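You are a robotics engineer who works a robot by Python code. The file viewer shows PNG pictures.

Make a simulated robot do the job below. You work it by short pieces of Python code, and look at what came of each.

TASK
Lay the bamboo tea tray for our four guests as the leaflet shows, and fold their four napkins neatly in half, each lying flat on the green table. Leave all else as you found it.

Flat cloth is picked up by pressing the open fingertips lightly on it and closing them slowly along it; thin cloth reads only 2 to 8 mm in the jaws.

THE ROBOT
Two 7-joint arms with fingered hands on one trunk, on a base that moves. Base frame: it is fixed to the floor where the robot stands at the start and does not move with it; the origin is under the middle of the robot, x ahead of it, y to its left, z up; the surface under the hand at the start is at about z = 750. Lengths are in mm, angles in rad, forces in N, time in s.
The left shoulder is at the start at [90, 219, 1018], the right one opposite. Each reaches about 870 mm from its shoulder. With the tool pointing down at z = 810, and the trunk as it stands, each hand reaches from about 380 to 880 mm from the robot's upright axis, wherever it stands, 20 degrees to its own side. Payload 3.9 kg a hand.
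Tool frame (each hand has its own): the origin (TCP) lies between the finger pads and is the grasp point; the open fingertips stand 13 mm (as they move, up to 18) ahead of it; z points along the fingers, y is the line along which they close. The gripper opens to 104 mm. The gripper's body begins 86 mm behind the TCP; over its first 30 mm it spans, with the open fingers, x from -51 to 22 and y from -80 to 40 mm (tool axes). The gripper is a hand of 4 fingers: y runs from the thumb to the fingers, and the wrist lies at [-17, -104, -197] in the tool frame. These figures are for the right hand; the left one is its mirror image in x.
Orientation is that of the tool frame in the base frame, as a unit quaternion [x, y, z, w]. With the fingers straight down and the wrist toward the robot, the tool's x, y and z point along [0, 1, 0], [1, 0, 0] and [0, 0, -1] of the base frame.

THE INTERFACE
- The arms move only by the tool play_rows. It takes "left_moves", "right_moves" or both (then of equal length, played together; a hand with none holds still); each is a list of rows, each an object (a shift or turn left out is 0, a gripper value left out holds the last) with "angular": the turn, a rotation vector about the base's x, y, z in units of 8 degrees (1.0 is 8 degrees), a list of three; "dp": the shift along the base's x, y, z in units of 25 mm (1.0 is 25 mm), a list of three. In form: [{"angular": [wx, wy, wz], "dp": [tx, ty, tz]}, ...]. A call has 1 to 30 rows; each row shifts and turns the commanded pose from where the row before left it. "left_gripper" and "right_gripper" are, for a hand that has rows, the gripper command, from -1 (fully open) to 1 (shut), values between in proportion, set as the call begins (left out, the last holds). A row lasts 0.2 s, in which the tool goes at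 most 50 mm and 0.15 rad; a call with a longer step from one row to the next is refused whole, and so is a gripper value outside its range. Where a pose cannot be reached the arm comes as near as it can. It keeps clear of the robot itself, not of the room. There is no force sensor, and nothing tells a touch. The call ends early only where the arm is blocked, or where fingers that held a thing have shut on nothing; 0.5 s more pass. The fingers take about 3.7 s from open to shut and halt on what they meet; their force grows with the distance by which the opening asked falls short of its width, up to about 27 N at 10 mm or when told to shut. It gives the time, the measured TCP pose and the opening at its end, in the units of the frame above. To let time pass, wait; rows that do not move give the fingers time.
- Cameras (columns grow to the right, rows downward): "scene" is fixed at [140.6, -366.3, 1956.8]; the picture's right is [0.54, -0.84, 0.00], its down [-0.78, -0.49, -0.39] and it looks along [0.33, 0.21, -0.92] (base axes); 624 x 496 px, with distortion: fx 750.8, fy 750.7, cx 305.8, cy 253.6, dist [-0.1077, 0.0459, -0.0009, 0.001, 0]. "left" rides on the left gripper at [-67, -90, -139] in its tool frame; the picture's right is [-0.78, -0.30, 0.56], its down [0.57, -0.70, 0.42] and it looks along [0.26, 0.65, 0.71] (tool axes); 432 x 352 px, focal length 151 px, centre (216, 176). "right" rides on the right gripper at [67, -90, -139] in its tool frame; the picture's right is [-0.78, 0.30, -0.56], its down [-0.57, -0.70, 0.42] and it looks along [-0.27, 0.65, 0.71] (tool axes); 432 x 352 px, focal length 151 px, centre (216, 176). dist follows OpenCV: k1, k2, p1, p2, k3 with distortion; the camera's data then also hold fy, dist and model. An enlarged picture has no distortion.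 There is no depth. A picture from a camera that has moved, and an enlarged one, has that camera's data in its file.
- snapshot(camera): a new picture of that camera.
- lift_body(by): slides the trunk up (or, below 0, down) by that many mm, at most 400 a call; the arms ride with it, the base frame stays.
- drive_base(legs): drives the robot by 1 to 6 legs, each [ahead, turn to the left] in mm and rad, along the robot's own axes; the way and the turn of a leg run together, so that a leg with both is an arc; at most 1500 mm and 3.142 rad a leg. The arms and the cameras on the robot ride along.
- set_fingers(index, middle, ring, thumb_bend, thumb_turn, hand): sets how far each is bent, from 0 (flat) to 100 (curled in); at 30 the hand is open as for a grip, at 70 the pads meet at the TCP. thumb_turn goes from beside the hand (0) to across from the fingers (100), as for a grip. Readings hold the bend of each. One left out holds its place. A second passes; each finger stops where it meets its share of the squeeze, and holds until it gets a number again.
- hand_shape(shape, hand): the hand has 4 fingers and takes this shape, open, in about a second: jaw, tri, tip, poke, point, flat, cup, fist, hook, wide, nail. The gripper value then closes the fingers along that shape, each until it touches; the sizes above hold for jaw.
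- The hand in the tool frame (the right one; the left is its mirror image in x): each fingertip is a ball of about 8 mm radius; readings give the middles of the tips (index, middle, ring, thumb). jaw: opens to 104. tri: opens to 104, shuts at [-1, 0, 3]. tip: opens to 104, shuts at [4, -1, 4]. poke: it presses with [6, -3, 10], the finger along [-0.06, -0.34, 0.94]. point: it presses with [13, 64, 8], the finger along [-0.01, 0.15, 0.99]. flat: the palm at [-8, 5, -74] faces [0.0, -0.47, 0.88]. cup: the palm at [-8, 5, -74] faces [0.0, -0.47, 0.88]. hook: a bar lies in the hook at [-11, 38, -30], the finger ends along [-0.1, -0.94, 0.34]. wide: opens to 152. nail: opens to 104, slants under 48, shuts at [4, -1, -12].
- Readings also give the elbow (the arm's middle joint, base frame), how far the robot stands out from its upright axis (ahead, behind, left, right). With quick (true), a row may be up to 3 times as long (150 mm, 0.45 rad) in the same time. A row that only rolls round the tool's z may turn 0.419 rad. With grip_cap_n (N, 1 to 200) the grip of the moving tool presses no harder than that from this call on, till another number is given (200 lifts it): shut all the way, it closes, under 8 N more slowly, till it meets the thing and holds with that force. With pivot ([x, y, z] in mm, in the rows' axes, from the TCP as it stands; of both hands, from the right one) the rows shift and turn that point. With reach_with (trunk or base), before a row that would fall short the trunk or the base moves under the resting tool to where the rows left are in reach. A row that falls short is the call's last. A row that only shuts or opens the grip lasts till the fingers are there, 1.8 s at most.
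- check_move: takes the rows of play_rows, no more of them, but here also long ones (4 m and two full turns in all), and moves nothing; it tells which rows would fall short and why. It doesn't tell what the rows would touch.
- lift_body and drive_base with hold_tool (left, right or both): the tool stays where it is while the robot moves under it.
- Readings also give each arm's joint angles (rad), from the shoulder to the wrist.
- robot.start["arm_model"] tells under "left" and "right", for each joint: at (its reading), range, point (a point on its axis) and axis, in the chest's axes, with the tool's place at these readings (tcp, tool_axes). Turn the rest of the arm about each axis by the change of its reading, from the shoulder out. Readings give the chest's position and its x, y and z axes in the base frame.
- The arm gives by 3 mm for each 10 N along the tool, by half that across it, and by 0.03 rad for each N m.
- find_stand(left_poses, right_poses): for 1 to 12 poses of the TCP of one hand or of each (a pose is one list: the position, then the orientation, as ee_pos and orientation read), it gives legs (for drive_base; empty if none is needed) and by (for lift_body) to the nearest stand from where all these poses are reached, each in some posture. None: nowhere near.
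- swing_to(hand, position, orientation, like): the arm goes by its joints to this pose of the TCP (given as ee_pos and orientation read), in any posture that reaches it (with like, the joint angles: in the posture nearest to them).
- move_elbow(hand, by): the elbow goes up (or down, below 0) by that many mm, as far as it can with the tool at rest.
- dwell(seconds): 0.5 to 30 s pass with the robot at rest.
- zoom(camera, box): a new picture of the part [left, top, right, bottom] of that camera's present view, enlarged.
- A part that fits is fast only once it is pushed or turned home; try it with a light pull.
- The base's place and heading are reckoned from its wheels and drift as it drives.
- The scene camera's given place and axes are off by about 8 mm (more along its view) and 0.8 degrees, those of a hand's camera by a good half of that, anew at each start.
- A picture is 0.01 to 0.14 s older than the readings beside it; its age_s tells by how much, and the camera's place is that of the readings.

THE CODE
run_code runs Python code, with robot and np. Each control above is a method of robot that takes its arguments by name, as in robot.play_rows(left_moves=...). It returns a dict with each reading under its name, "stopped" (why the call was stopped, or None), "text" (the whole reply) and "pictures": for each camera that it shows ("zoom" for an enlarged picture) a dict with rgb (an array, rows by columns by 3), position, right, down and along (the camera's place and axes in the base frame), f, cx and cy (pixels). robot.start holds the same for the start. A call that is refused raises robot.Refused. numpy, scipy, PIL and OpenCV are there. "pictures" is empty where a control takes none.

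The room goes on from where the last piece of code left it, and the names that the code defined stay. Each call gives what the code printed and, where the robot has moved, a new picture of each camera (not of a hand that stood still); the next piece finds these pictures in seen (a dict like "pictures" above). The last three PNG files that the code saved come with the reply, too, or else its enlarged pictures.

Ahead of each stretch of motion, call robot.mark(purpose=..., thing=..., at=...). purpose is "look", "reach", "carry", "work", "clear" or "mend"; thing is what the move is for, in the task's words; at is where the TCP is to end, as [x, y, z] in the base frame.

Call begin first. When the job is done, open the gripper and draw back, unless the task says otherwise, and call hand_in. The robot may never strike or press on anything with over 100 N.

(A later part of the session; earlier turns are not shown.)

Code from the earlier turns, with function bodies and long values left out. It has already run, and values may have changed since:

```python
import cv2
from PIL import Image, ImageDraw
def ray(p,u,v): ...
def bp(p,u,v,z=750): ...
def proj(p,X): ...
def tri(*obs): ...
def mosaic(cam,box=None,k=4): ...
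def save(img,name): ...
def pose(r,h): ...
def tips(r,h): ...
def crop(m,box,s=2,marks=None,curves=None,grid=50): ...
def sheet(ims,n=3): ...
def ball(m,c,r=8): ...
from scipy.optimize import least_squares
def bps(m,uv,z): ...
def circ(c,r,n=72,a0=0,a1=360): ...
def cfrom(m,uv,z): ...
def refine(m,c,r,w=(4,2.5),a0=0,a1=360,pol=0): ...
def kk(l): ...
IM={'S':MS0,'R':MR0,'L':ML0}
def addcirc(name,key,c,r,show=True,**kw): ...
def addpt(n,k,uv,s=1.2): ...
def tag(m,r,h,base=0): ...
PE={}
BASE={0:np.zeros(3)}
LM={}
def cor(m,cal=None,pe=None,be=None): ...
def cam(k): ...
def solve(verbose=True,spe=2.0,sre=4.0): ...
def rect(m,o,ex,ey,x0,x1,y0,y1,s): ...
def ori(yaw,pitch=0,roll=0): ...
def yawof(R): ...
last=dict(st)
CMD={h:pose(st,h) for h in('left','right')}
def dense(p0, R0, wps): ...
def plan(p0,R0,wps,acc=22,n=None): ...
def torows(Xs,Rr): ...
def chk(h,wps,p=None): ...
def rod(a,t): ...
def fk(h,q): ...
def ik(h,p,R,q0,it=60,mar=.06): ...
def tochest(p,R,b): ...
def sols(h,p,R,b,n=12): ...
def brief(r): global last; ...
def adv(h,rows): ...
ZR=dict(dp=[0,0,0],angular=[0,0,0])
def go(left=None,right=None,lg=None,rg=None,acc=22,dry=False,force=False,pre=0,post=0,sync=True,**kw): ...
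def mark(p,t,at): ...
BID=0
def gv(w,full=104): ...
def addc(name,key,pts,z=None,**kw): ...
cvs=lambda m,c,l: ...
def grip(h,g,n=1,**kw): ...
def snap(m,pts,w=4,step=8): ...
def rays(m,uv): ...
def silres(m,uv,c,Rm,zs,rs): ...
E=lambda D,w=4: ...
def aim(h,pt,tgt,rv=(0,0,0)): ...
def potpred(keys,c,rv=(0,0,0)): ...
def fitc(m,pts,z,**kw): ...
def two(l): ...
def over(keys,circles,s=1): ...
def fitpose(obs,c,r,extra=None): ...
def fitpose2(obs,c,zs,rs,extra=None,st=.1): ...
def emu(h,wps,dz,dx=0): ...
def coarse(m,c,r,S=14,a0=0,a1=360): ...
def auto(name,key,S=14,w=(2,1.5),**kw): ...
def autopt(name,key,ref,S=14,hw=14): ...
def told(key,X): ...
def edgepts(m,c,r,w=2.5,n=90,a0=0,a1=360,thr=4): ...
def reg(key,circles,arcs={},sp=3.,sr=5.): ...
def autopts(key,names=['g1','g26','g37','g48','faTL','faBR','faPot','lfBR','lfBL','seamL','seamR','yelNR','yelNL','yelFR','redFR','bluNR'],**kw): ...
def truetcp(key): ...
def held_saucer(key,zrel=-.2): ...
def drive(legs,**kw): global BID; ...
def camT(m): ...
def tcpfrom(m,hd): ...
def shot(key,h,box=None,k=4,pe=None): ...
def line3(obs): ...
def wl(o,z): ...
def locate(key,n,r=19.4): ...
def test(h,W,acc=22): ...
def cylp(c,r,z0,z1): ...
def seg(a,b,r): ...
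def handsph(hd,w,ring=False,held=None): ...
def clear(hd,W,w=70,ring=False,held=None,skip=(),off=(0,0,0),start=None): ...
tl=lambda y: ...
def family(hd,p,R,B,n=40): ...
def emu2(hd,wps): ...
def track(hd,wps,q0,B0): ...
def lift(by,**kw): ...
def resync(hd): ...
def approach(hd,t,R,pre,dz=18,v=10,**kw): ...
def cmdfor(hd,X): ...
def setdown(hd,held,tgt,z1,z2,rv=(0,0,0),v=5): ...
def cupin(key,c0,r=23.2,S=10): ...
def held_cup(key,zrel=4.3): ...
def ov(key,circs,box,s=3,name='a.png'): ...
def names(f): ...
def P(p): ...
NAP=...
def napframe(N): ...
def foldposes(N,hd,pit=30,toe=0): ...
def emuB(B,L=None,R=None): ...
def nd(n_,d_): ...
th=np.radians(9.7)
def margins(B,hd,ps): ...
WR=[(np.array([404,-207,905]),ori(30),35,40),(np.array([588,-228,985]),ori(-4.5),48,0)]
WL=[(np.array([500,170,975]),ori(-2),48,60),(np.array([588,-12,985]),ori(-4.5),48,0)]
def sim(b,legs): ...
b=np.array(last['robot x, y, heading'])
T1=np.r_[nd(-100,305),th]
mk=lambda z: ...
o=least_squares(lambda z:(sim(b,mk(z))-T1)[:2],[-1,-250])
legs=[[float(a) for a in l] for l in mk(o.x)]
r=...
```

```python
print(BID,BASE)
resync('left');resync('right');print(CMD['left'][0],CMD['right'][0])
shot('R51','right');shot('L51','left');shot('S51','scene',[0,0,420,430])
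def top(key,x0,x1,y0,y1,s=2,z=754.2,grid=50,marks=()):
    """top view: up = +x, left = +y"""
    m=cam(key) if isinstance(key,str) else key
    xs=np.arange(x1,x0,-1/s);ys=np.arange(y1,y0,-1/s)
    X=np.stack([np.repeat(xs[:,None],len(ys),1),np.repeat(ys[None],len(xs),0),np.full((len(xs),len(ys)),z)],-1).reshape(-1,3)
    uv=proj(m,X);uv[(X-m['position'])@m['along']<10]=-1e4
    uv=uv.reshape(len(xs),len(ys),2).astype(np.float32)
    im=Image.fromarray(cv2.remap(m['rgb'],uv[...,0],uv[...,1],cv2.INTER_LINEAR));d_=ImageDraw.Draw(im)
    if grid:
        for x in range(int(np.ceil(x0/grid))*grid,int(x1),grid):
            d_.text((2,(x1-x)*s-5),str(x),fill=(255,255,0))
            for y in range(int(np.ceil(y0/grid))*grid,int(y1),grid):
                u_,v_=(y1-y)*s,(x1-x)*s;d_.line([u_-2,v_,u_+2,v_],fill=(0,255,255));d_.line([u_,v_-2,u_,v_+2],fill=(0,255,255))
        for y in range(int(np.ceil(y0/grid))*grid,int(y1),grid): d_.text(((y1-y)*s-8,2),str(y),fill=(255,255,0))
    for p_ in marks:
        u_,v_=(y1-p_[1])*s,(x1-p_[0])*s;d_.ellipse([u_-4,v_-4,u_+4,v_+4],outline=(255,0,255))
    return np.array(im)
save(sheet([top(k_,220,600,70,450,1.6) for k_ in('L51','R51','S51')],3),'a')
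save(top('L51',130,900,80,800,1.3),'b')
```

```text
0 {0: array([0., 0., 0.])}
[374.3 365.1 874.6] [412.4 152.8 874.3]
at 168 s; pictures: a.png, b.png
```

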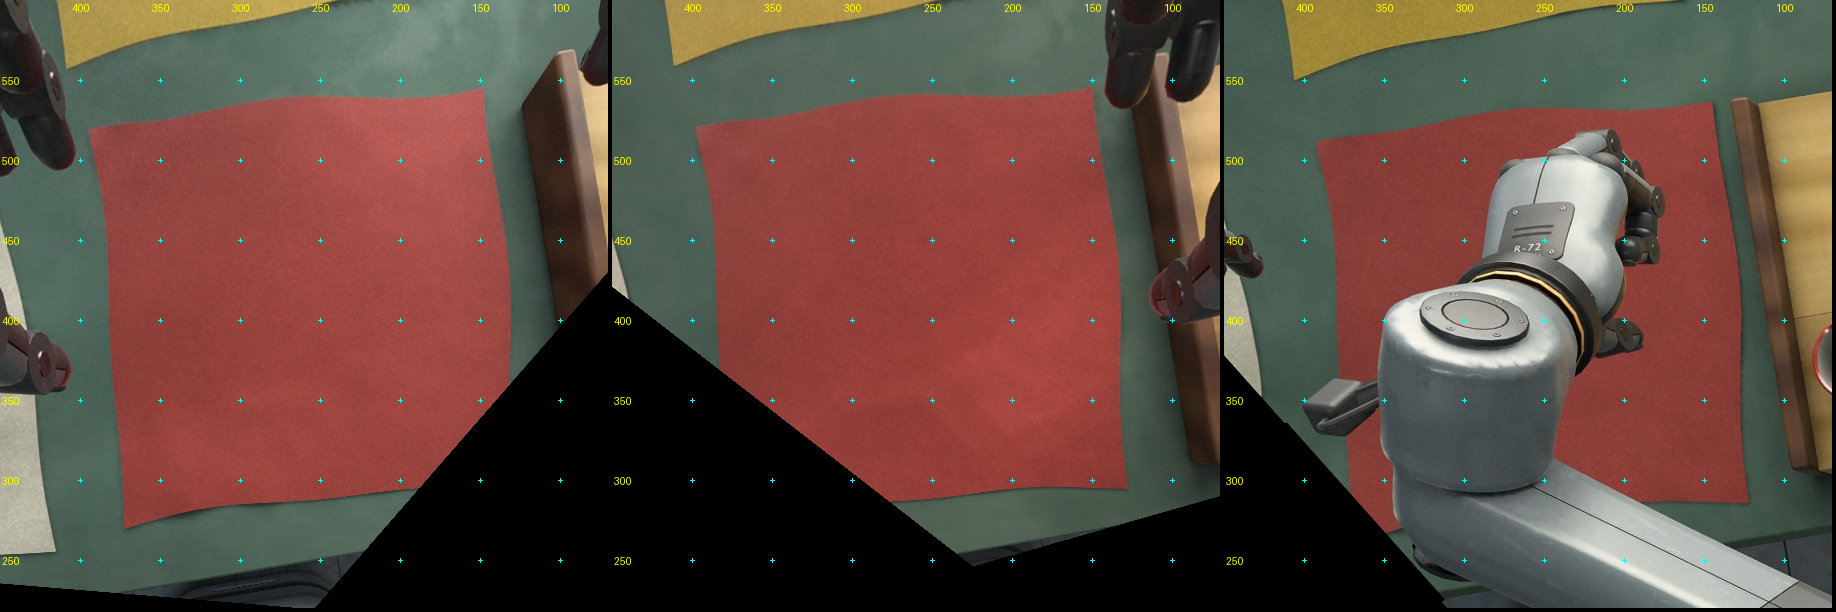

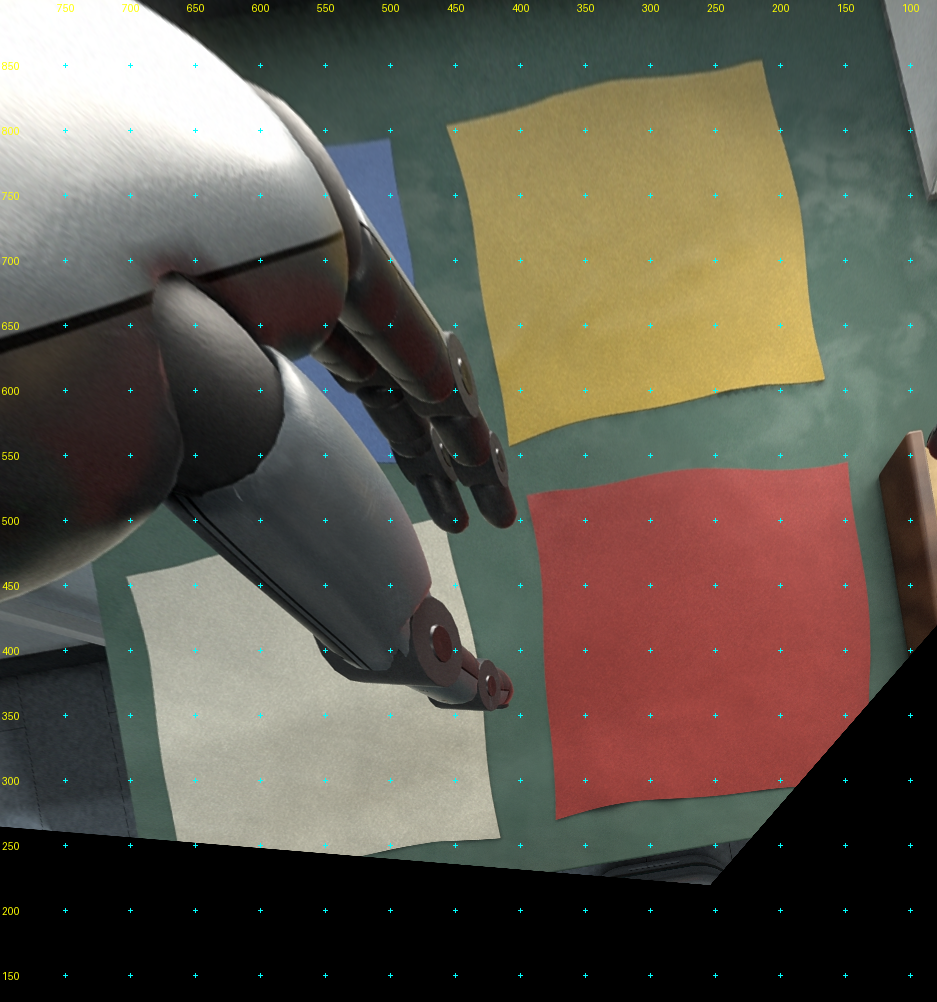

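```python
print({k:LM[k] for k in ['redFR','yelNR','yelFR','yelNL','bluNR','bluFR','lfBL']})
for k_,p0_ in(('L51',[-8,-3.5,0,0,0,0]),('R51',[-8.5,-5.5,0,0,0,0])):
    PE[k_]=np.array(p0_,float)
    autopts(k_,names=['g1','g26','g37','lfBL','yelNR','yelNL','yelFR','redFR','bluNR','bluFR','seamL'],S=14)
    reg(k_,[],sp=4,sr=5)
```

```text
{'redFR': array([536.9, 145.4, 754.2]), 'yelNR': array([601.2, 162.8, 753.6]), 'yelFR': array([847.8, 211.2, 753.5]), 'yelNL': array([550.8, 407. , 753. ]), 'bluNR': array([537.5, 472.2, 753.4]), 'bluFR': array([787.8, 499. , 753.7]), 'lfBL': array([738.4,  81.6, 758.2])}
lfBL [0.3 1.7] 0.8; yelNR [ 2.1 -1.5] 0.87; yelFR [ 0.9 -0.5] 0.93; redFR [ 0.7 -0.3] 0.95; bluFR [ 1.8 -0.5] 0.93; 

PE L51 [-9.4 -1.6  1.7 -1.4  0.8 -1.6] {} {'lfBL': array([ 0.3, -0.9]), 'yelNR': array([-0.8,  1.1]), 'yelFR': array([0.2, 0.7]), 'redFR': array([ 0.2, -0.3]), 'bluFR': array([-0.1, -0.2])}
g1 [-0.2  1.1] 0.93; g26 [-0.5  0.6] 0.89; g37 [-1.6  0.7] 0.85; yelNR [1.8 0.6] 0.94; yelNL [ 1.5 -0.7] 0.95; yelFR [ 0.6 -0.2] 0.92; redFR [-0.7 -1. ] 0.86; bluNR [ 1.6 -1.2] 0.96; bluFR [ 1.4 -0.7] 0.91; 

PE R51 [-9.2 -5.3  0.5 -2.5  0.3  0.5] {} {'g1': array([0.1, 0.3]), 'g26': array([-0.1, -0. ]), 'g37': array([ 0.6, -0. ]), 'yelNR': array([-1.7, -0.9]), 'yelNL': array([-0.1, -0.1]), 'yelFR': array([-0.4,  0.1]), 'redFR': array([0.7, 0.4]), 'bluNR': array([0.2, 0.1]), 'bluFR': array([-0.3, -0. ])}
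at 168 s; pictures: none, as the robot has not moved
```

```python
def cmask(rgb,col):
    f_=cv2.GaussianBlur(rgb,(0,0),1.0).astype(float);R_,G_,B_=f_[...,0],f_[...,1],f_[...,2]
    if col=='red': return (R_>1.3*G_+4)&(np.abs(G_-B_)<.22*G_+4)&(R_>50)
    if col=='yellow': return (R_>1.0*G_)&(G_>1.3*B_)&(R_>50)
    if col=='blue': return (B_>1.17*G_)&(B_>50)
    if col=='white': return (R_>.92*G_)&(R_>110)&(B_>.75*G_)&(R_<1.15*G_)
def corner(key,col,guess,dirn,z=754.2,hw=16):
    s=5;im=top(key,guess[0]-hw,guess[0]+hw,guess[1]-hw,guess[1]+hw,s,z,grid=0);mk_=cmask(im,col)
    mk_=cv2.morphologyEx(mk_.astype(np.uint8),cv2.MORPH_OPEN,np.ones((3,3)))
    i,j=np.nonzero(mk_)
    if len(i)<200 or (im.sum(2)==0).mean()>.3: return None
    X=np.stack([guess[0]+hw-i/s,guess[1]+hw-j/s],1);return X[np.argmax(X@dirn)]+.4*dirn/np.linalg.norm(dirn)
def corners(key,col,N):
    c_,u,v,_=napframe(N);out={}
    for n_,dv in(('FR',u-v),('FL',u+v),('NR',-u-v),('NL',-u+v)):
        out[n_]=corner(key,col,c_[n_],dv)
    print(key,col,out);return out
NAP['red']=dict(FR=(536.3,145.3),FL=(511.3,393),NL=(261.5,371),NR=(286.3,123.3))
for k_ in('L51','R51','S'): corners(k_,'red',NAP['red'])
NAP['white']=dict(NR=(247,414),FR=(492,457),FL=(448,702),NL=(203,659))
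corners('L51','white',NAP['white']);corners('R51','white',NAP['white']);corners('S','white',NAP['white'])
```

```text
L51 red {'FR': array([536.8, 145.2]), 'FL': array([510.6, 407.5]), 'NR': None, 'NL': array([260. , 372.1])}
R51 red {'FR': array([546.8, 134. ]), 'FL': array([511.4, 392.3]), 'NR': array([285.6, 121.6]), 'NL': None}
S red {'FR': array([537.4, 129.2]), 'FL': None, 'NR': array([286. , 122.2]), 'NL': None}
L51 white {'FR': array([492.5, 466.6]), 'FL': array([448.6, 702.7]), 'NR': array([245.8, 414.5]), 'NL': None}
R51 white {'FR': array([494.7, 457. ]), 'FL': None, 'NR': None, 'NL': None}
S white {'FR': array([508.3, 453.4]), 'FL': None, 'NR': None, 'NL': None}
at 168 s; pictures: none, as the robot has not moved
```

```python
NAP['red']=dict(FR=(536.8,145.2),FL=(511.4,392.3),NL=(260.5,372),NR=(285.8,121.9))
def midpinch(N,ins=24,du=1.):
    c_,u,v,yw=napframe(N);mr=(c_['FR']+c_['NR'])/2;ml=(c_['FL']+c_['NL'])/2
    v=(ml-mr)/np.linalg.norm(ml-mr);u=np.array([v[1],-v[0]]);yw=np.degrees(np.arctan2(u[1],u[0]))
    return {'right':mr+ins*v+du*u,'left':ml-ins*v+du*u},np.r_[u,0],np.r_[v,0],yw
PN,U,V,YW=midpinch(NAP['red']);EE={'left':PE['L51'][:3].copy(),'right':PE['R51'][:3].copy()}
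G={hd:np.r_[PN[hd],766.2]-EE[hd] for hd in PN};print(G,YW)
mark('reach','red napkin',list(map(float,G['right'])))
Wd={hd:[(G[hd]+[0,0,40],ori(YW,.8),40,20),(G[hd]+[0,0,8],ori(YW,.8),25,3),(G[hd],ori(YW,.8),5,0)] for hd in G}
r=go(left=Wd['left'],right=Wd['right'],lg=gv(52),rg=gv(52))
for hd in G: print(hd,r[hd+'_fingertips'])
shot('R52','right',[110,110,330,290],pe='R51');shot('L52','left',[110,110,330,290],pe='L51')
save(sheet([IM['L52']['rgb'],IM['R52']['rgb']],2),'a')
```

```text
{'right': array([419.1, 162.8, 765.7]), 'left': array([398.8, 359.9, 764.5])} 5.822385186934521
6 rows
t=169.1 stopped=None
 left [398.7 359.1 764.3] yaw 5.6 err [-0.1 -0.8 -0.2] rot [ 1.  4. -4.] gap 52.1 bend [ 50.  50.  95.  50. 100.] elbow [  83.  640. 1012.] q [0.72, 0.5, -1.32, 1.65, 0.16, -1.2, 1.42]
 right [419.1 162.5 766.4] yaw 5.9 err [ 0.  -0.3  0.7] rot [0. 4. 2.] gap 52.1 bend [ 50.  50.  95.  50. 100.] elbow [  84. -120. 1020.] q [0.24, 0.92, -0.86, 1.92, 0.16, -1.02, 1.18] 
 base [-137.4, 285.6, 0.166] chest [-141.1, 284.8, 1200.7]
right [[10.0, 34.2, 4.3], [-11.2, 34.3, 4.5], [-30.0, -6.8, -54.5], [-0.6, -35.2, 2.8]]
left [[-10.4, 34.0, 4.4], [11.6, 34.4, 4.1], [29.5, -6.6, -53.1], [0.2, -35.7, 3.0]]
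at 169 s; pictures: scene, right, left, a.png
```

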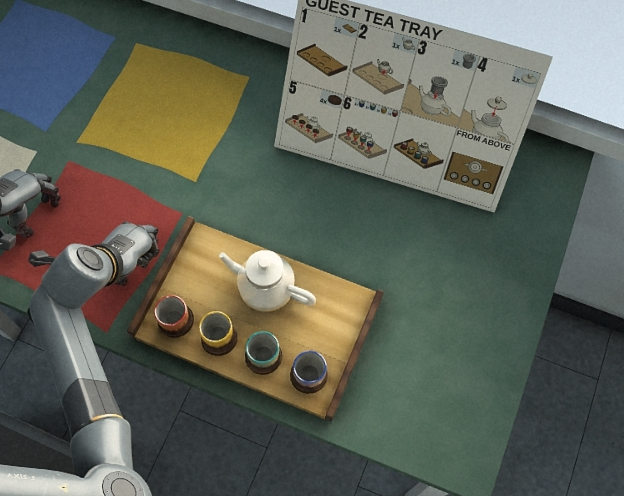

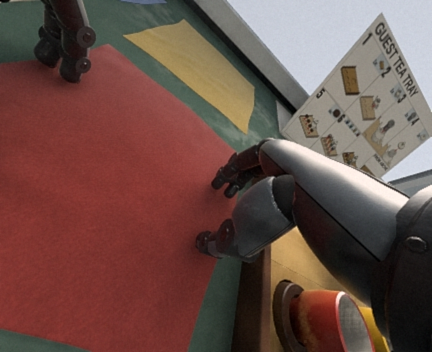

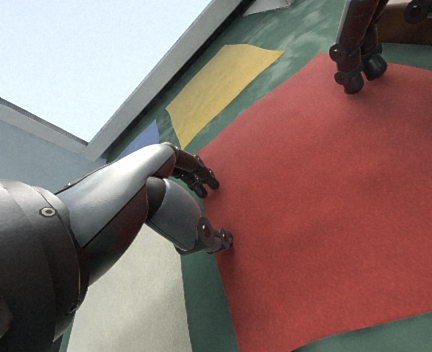

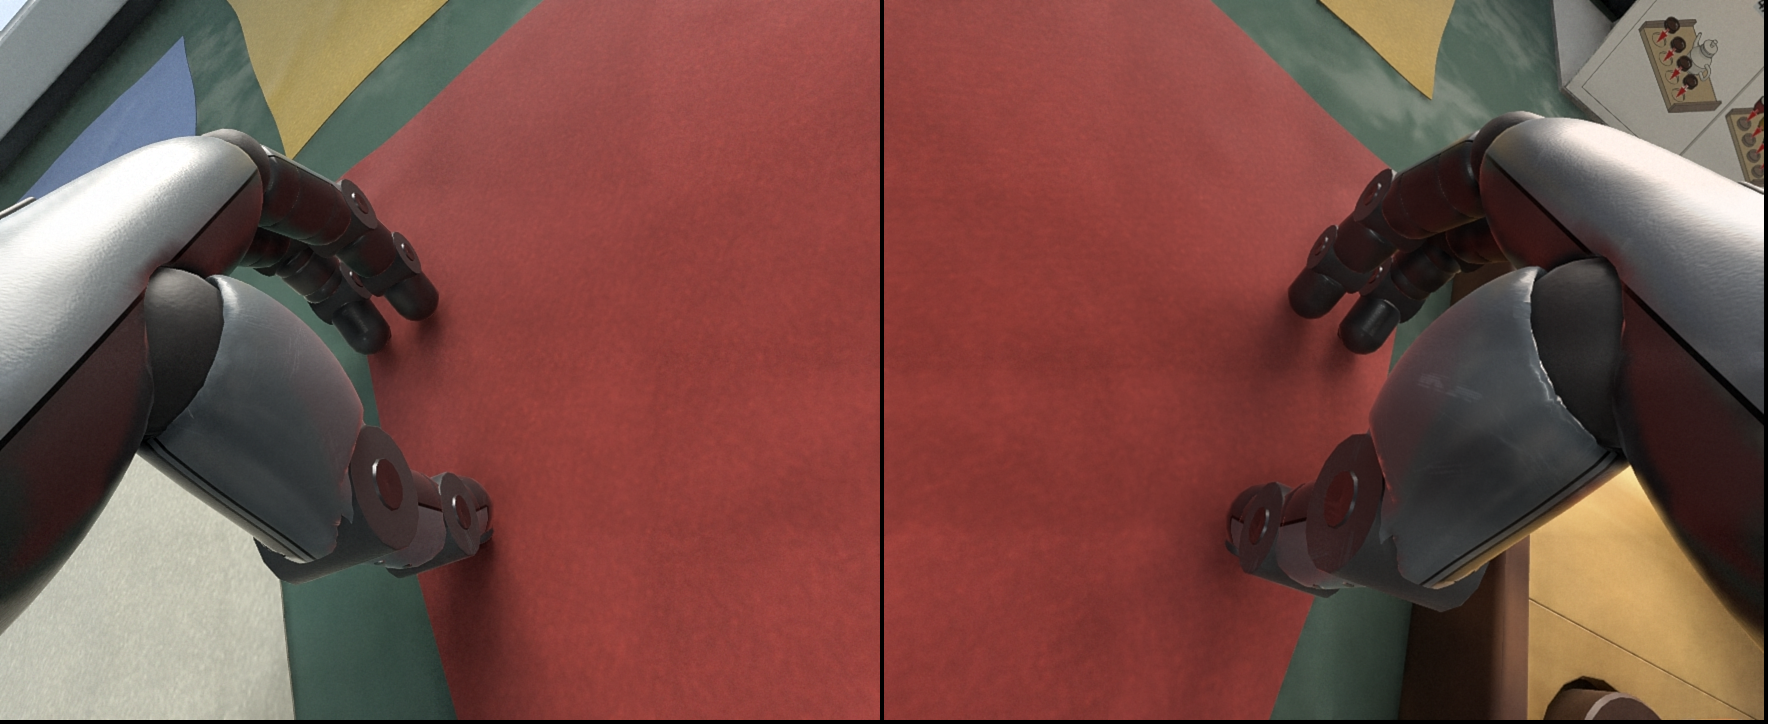

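```python
mark('work','red napkin',list(map(float,G['right']-[0,0,2.5])))
r=go(left=[(CMD['left'][0]-[0,0,2.5],None,5,0)],right=[(CMD['right'][0]-[0,0,2.5],None,5,0)])
for hd in G: print(hd,r[hd+'_fingertips'])
```

```text
1 rows
t=169.8 stopped=None
 left [398.4 358.9 764.1] yaw 5.6 err [-0.4 -1.   2.1] rot [-2.  4. -4.] gap 51.9 bend [ 50.  50.  95.  50. 100.] elbow [  84.  640. 1012.] q [0.72, 0.5, -1.31, 1.65, 0.17, -1.2, 1.42]
 right [419.4 162.8 766.3] yaw 5.8 err [ 0.3 -0.   3.1] rot [0. 4. 0.] gap 52.0 bend [ 50.  50.  95.  50. 100.] elbow [  85. -119. 1020.] q [0.24, 0.92, -0.86, 1.92, 0.16, -1.02, 1.18] 
 base [-137.4, 285.6, 0.166] chest [-141.8, 284.9, 1200.6]
right [[9.9, 33.2, 4.3], [-11.2, 34.3, 4.5], [-30.0, -6.8, -54.5], [-0.6, -35.2, 2.8]]
left [[-10.4, 34.0, 4.4], [11.6, 34.4, 4.1], [29.5, -6.6, -53.1], [0.0, -33.5, 3.1]]
at 170 s; pictures: scene
```

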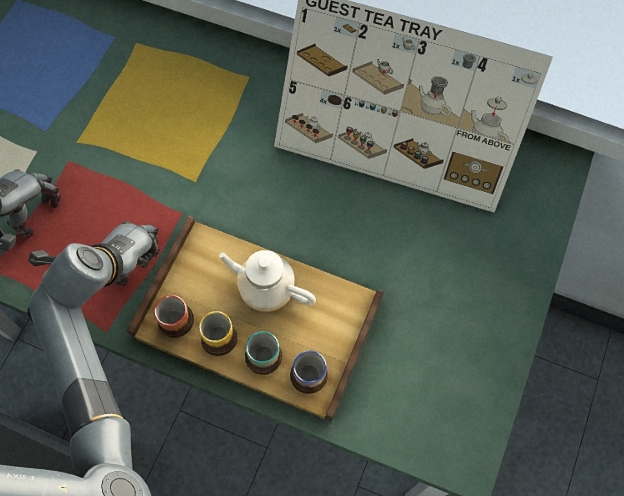

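```python
def grip2(g,n=1,**kw):
    r=robot.play_rows(left_moves=[ZR]*n,right_moves=[ZR]*n,left_gripper=float(g),right_gripper=float(g),**kw);brief(r)
    for hd in('left','right'): print(hd,r[hd+'_fingertips'])
    return r
r=grip2(gv(26),grip_cap_n=15)
shot('R53','right',pe='R51');shot('L53','left',pe='L51')
save(sheet([crop(IM['L53'],[500,500,1300,1200],1,grid=0),crop(IM['R53'],[430,500,1230,1200],1,grid=0)],2),'a')
NR0=[NAP['red'][k] for k in NAP['red']]
save(sheet([top(k_,230,570,90,420,2,marks=NR0) for k_ in('L53','R53')],2),'b')
```

```text
t=171.3 stopped=None
 left [399.3 358.6 763. ] yaw 6.0 err [ 0.5 -1.3  1. ] rot [ 1. -4.  3.] gap 15.9 bend [ 67.  66. 100.  64. 100.] elbow [  83.  639. 1011.] q [0.72, 0.5, -1.32, 1.65, 0.15, -1.2, 1.44]
 right [420.1 163.5 765.3] yaw 6.0 err [1.  0.7 2.1] rot [ 4. -1.  3.] gap 18.0 bend [ 66.  67. 100.  64. 100.] elbow [  84. -119. 1019.] q [0.24, 0.92, -0.86, 1.92, 0.15, -1.01, 1.18] 
 base [-137.3, 285.6, 0.166] chest [-141.1, 285.1, 1200.6]
left [[-8.4, 13.0, 3.4], [10.7, 14.4, 2.9], [30.1, -7.3, -61.8], [-0.7, -11.5, 1.5]]
right [[7.9, 14.9, 2.9], [-10.7, 13.9, 1.7], [-29.1, -7.2, -61.9], [1.1, -9.9, 1.5]]
at 171 s; pictures: scene, right, left, a.png, b.png
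```

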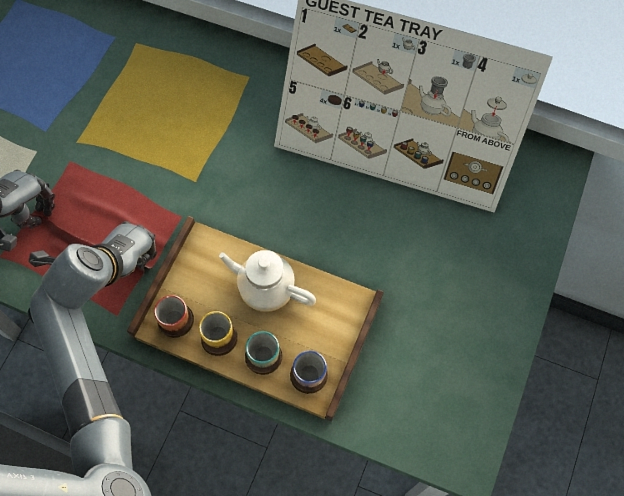

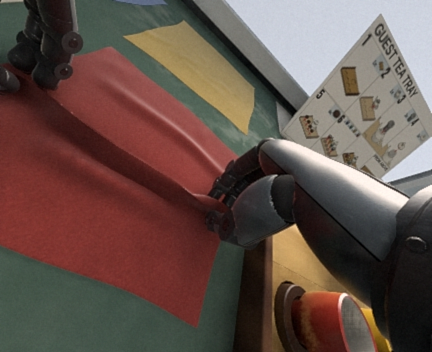

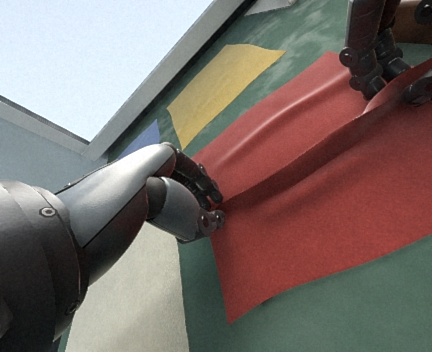

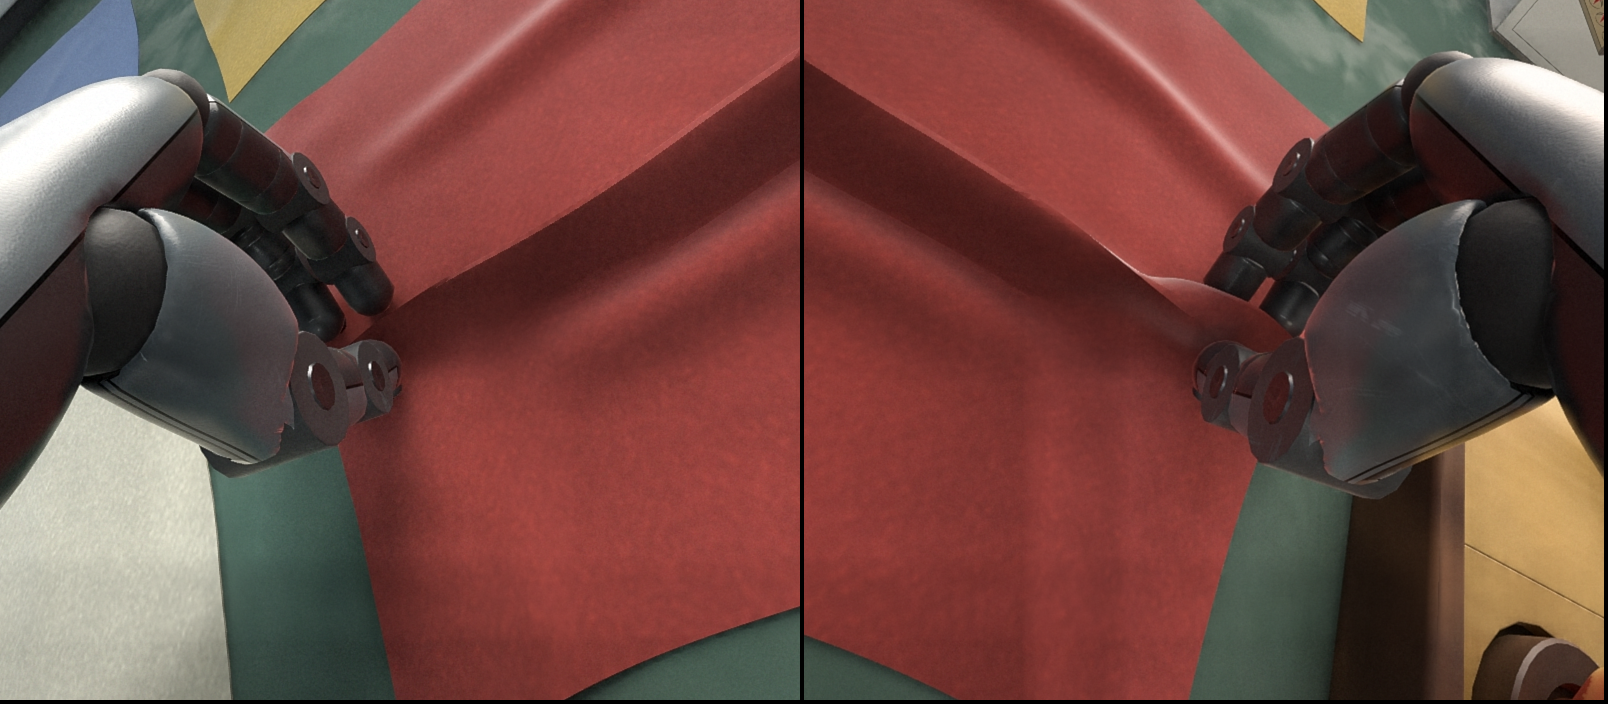

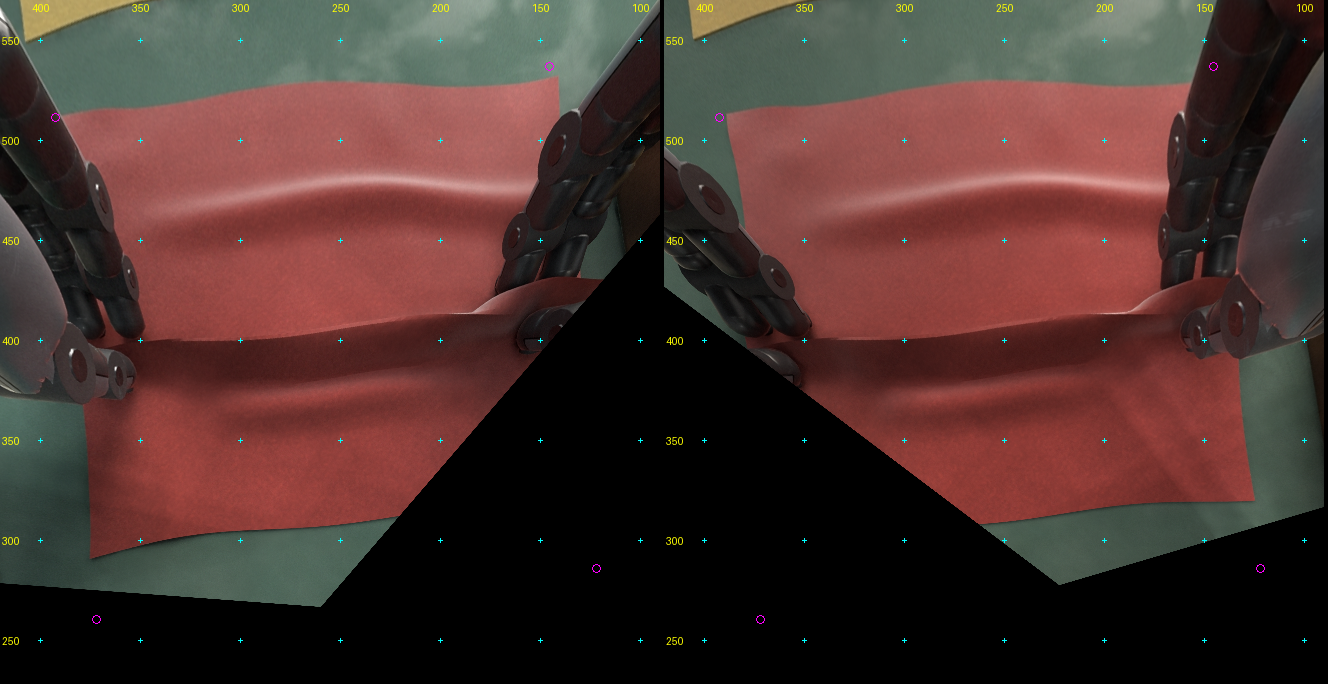

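```python
z1=P(robot.zoom(camera='right',box=[0,30,90,103]));z2=P(robot.zoom(camera='left',box=[340,45,432,120]))
z3=P(robot.zoom(camera='right',box=[175,165,247,224]));z4=P(robot.zoom(camera='left',box=[180,175,252,234]))
z5=P(robot.zoom(camera='scene',box=[90,200,194,283]));z6=P(robot.zoom(camera='scene',box=[10,150,114,233]))
up=lambda z:cv2.resize(np.clip(z['rgb'].astype(float)*1.6,0,255).astype(np.uint8),(864,704),interpolation=cv2.INTER_CUBIC)
save(sheet([up(z) for z in(z1,z2,z4,z3)],2),'a');save(sheet([up(z) for z in(z6,z5)],2),'b')
```

```text
at 171 s; pictures: a.png, b.png
```

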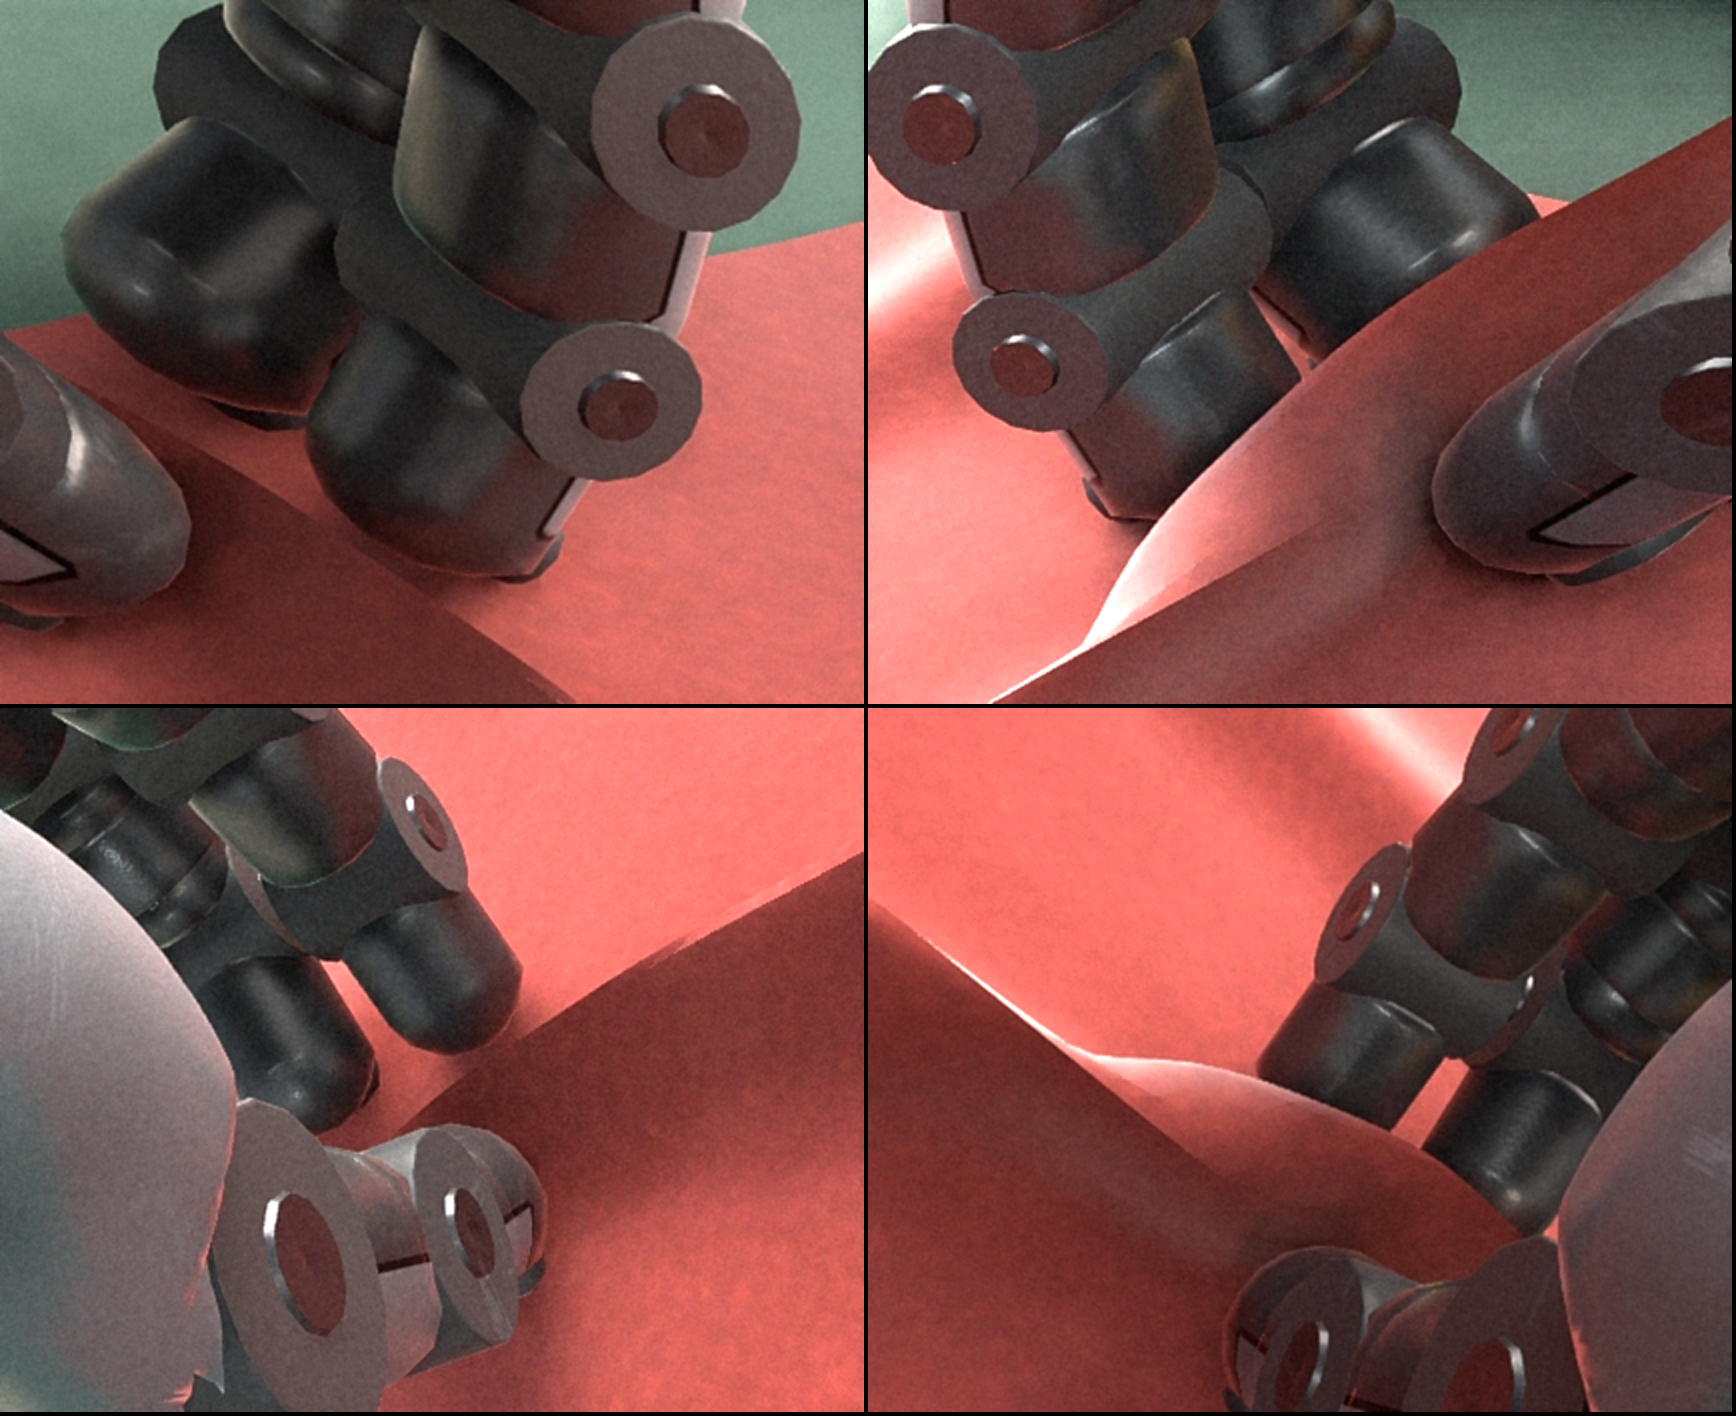

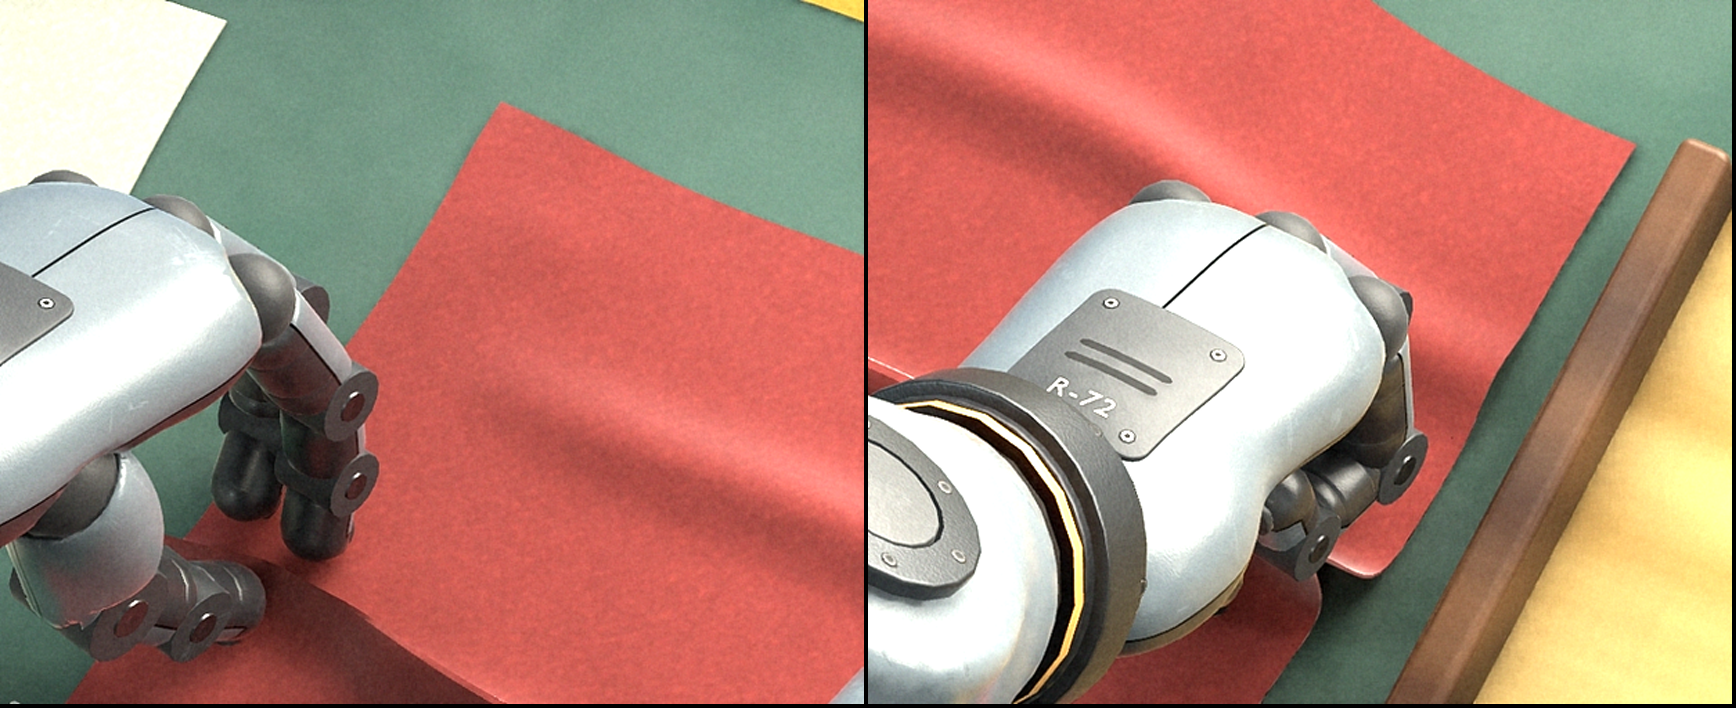

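```python
mark('mend','red napkin',[433,164,775])
Wd={hd:[(CMD[hd][0]+[0,0,8],None,10,3),(CMD[hd][0]+[0,0,13]+14*U,ori(YW,0),8,0)] for hd in G}
r=go(left=Wd['left'],right=Wd['right'],lg=gv(62),rg=gv(62),post=4)
for hd in G: print(hd,r[hd+'_fingertips'])
shot('R54','right',pe='R51');shot('L54','left',pe='L51')
save(sheet([top(k_,230,570,90,420,2,marks=NR0) for k_ in('L54','R54')],2),'b')
```

```text
7 rows
t=172.9 stopped=None
 left [413.  360.7 773.9] yaw 6.0 err [ 0.2 -0.7 -1.1] rot [-3. -6.  3.] gap 62.0 bend [46. 46. 95. 47. 99.] elbow [  90.  637. 1016.] q [0.74, 0.49, -1.29, 1.63, 0.2, -1.2, 1.4]
 right [434.  164.3 775.1] yaw 5.9 err [ 1.   0.  -1.1] rot [ 0. -3.  2.] gap 64.1 bend [ 46.  46.  95.  45. 100.] elbow [  95. -115. 1023.] q [0.28, 0.92, -0.85, 1.9, 0.22, -1.04, 1.15] 
 base [-137.4, 285.6, 0.166] chest [-140.2, 285.2, 1200.4]
right [[10.2, 38.5, 3.8], [-10.7, 39.9, 3.9], [-30.3, -6.4, -54.4], [0.5, -40.0, 3.5]]
left [[-10.3, 38.9, 3.7], [10.8, 38.8, 3.5], [30.1, -7.0, -54.0], [-0.1, -39.6, 2.9]]
at 173 s; pictures: scene, right, left, b.png
```

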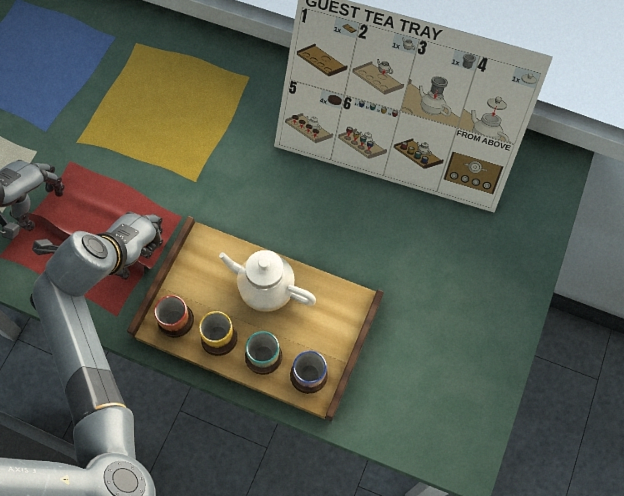

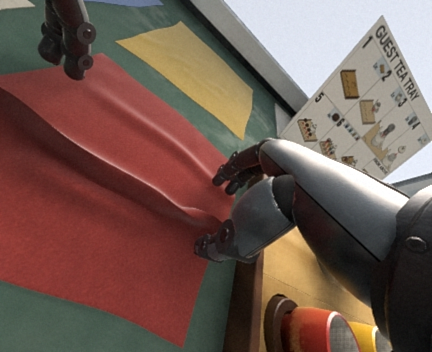

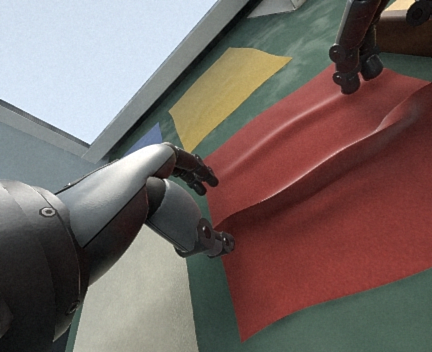

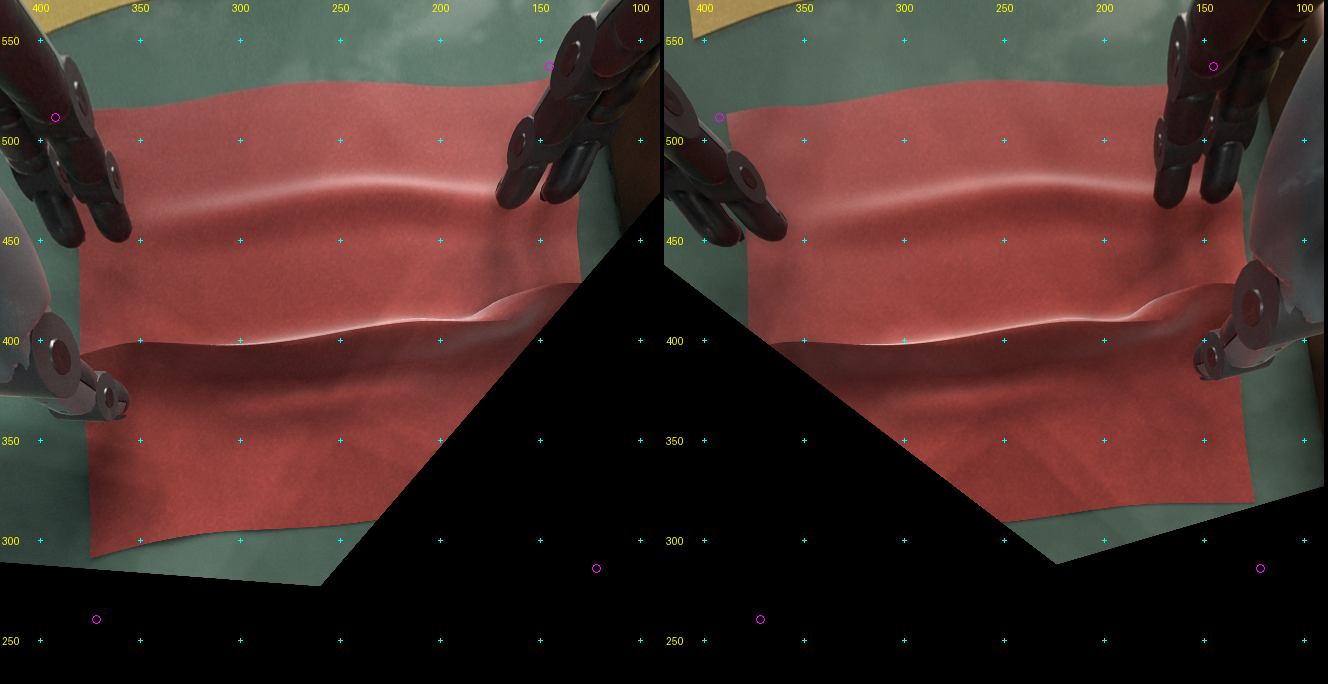

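```python
T={'left':np.array([405.8,358,0])-EE['left'],'right':np.array([425.9,157.2,0])-EE['right']}
T['left'][2]=762;T['right'][2]=763.8
mark('mend','red napkin',list(map(float,T['right'])))
r=go(left=[(T['left']+[0,0,6],None,8,2),(T['left'],None,5,0)],right=[(T['right']+[0,0,6],None,8,2),(T['right'],None,5,0)])
mark('work','red napkin',list(map(float,T['right'])))
r=grip2(1,n=2,grip_cap_n=15)
shot('R55','right',pe='R51');shot('L55','left',pe='L51')
save(sheet([crop(IM['L55'],[500,500,1300,1200],1,grid=0),crop(IM['R55'],[430,500,1230,1200],1,grid=0)],2),'a')
save(sheet([top(k_,230,570,90,420,2,marks=[(513,389),(291,374.5),(531.5,141),(320,125)]) for k_ in('L55','R55')],2),'b')
```

```text
3 rows
t=174.0 stopped=None
 left [415.7 358.1 763.7] yaw 6.0 err [ 0.5 -1.5  1.7] rot [ 0. -3.  3.] gap 61.9 bend [46. 47. 95. 47. 99.] elbow [  91.  630. 1013.] q [0.74, 0.46, -1.29, 1.58, 0.2, -1.18, 1.4]
 right [435.4 162.4 766.4] yaw 5.9 err [ 0.3 -0.1  2.6] rot [ 0. -8.  2.] gap 64.1 bend [ 46.  46.  95.  45. 100.] elbow [  94. -113. 1019.] q [0.28, 0.9, -0.85, 1.87, 0.2, -1.01, 1.15] 
 base [-137.4, 285.6, 0.166] chest [-141.3, 285.0, 1201.0]
t=177.3 stopped=None
 left [415.6 358.9 762.7] yaw 6.0 err [ 0.4 -0.7  0.7] rot [ 0. -3.  3.] gap 15.4 bend [ 65.  69. 100.  65. 100.] elbow [  91.  630. 1013.] q [0.74, 0.47, -1.29, 1.58, 0.2, -1.18, 1.4]
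 right [435.7 162.9 766.1] yaw 5.9 err [0.6 0.4 2.3] rot [ 2. -7.  2.] gap 8.4 bend [ 68.  70. 100.  68. 100.] elbow [  94. -113. 1019.] q [0.28, 0.9, -0.85, 1.87, 0.2, -1.01, 1.15] 
 base [-137.4, 285.6, 0.166] chest [-140.9, 285.0, 1200.8]
left [[-8.1, 16.6, 2.8], [10.8, 11.2, 1.6], [30.2, -7.1, -60.1], [-1.9, -2.8, -0.8]]
right [[7.4, 12.0, 3.0], [-12.1, 8.9, 2.6], [-30.3, -3.8, -64.2], [1.2, -4.8, -0.4]]
at 178 s; pictures: scene, right, left, a.png, b.png
```

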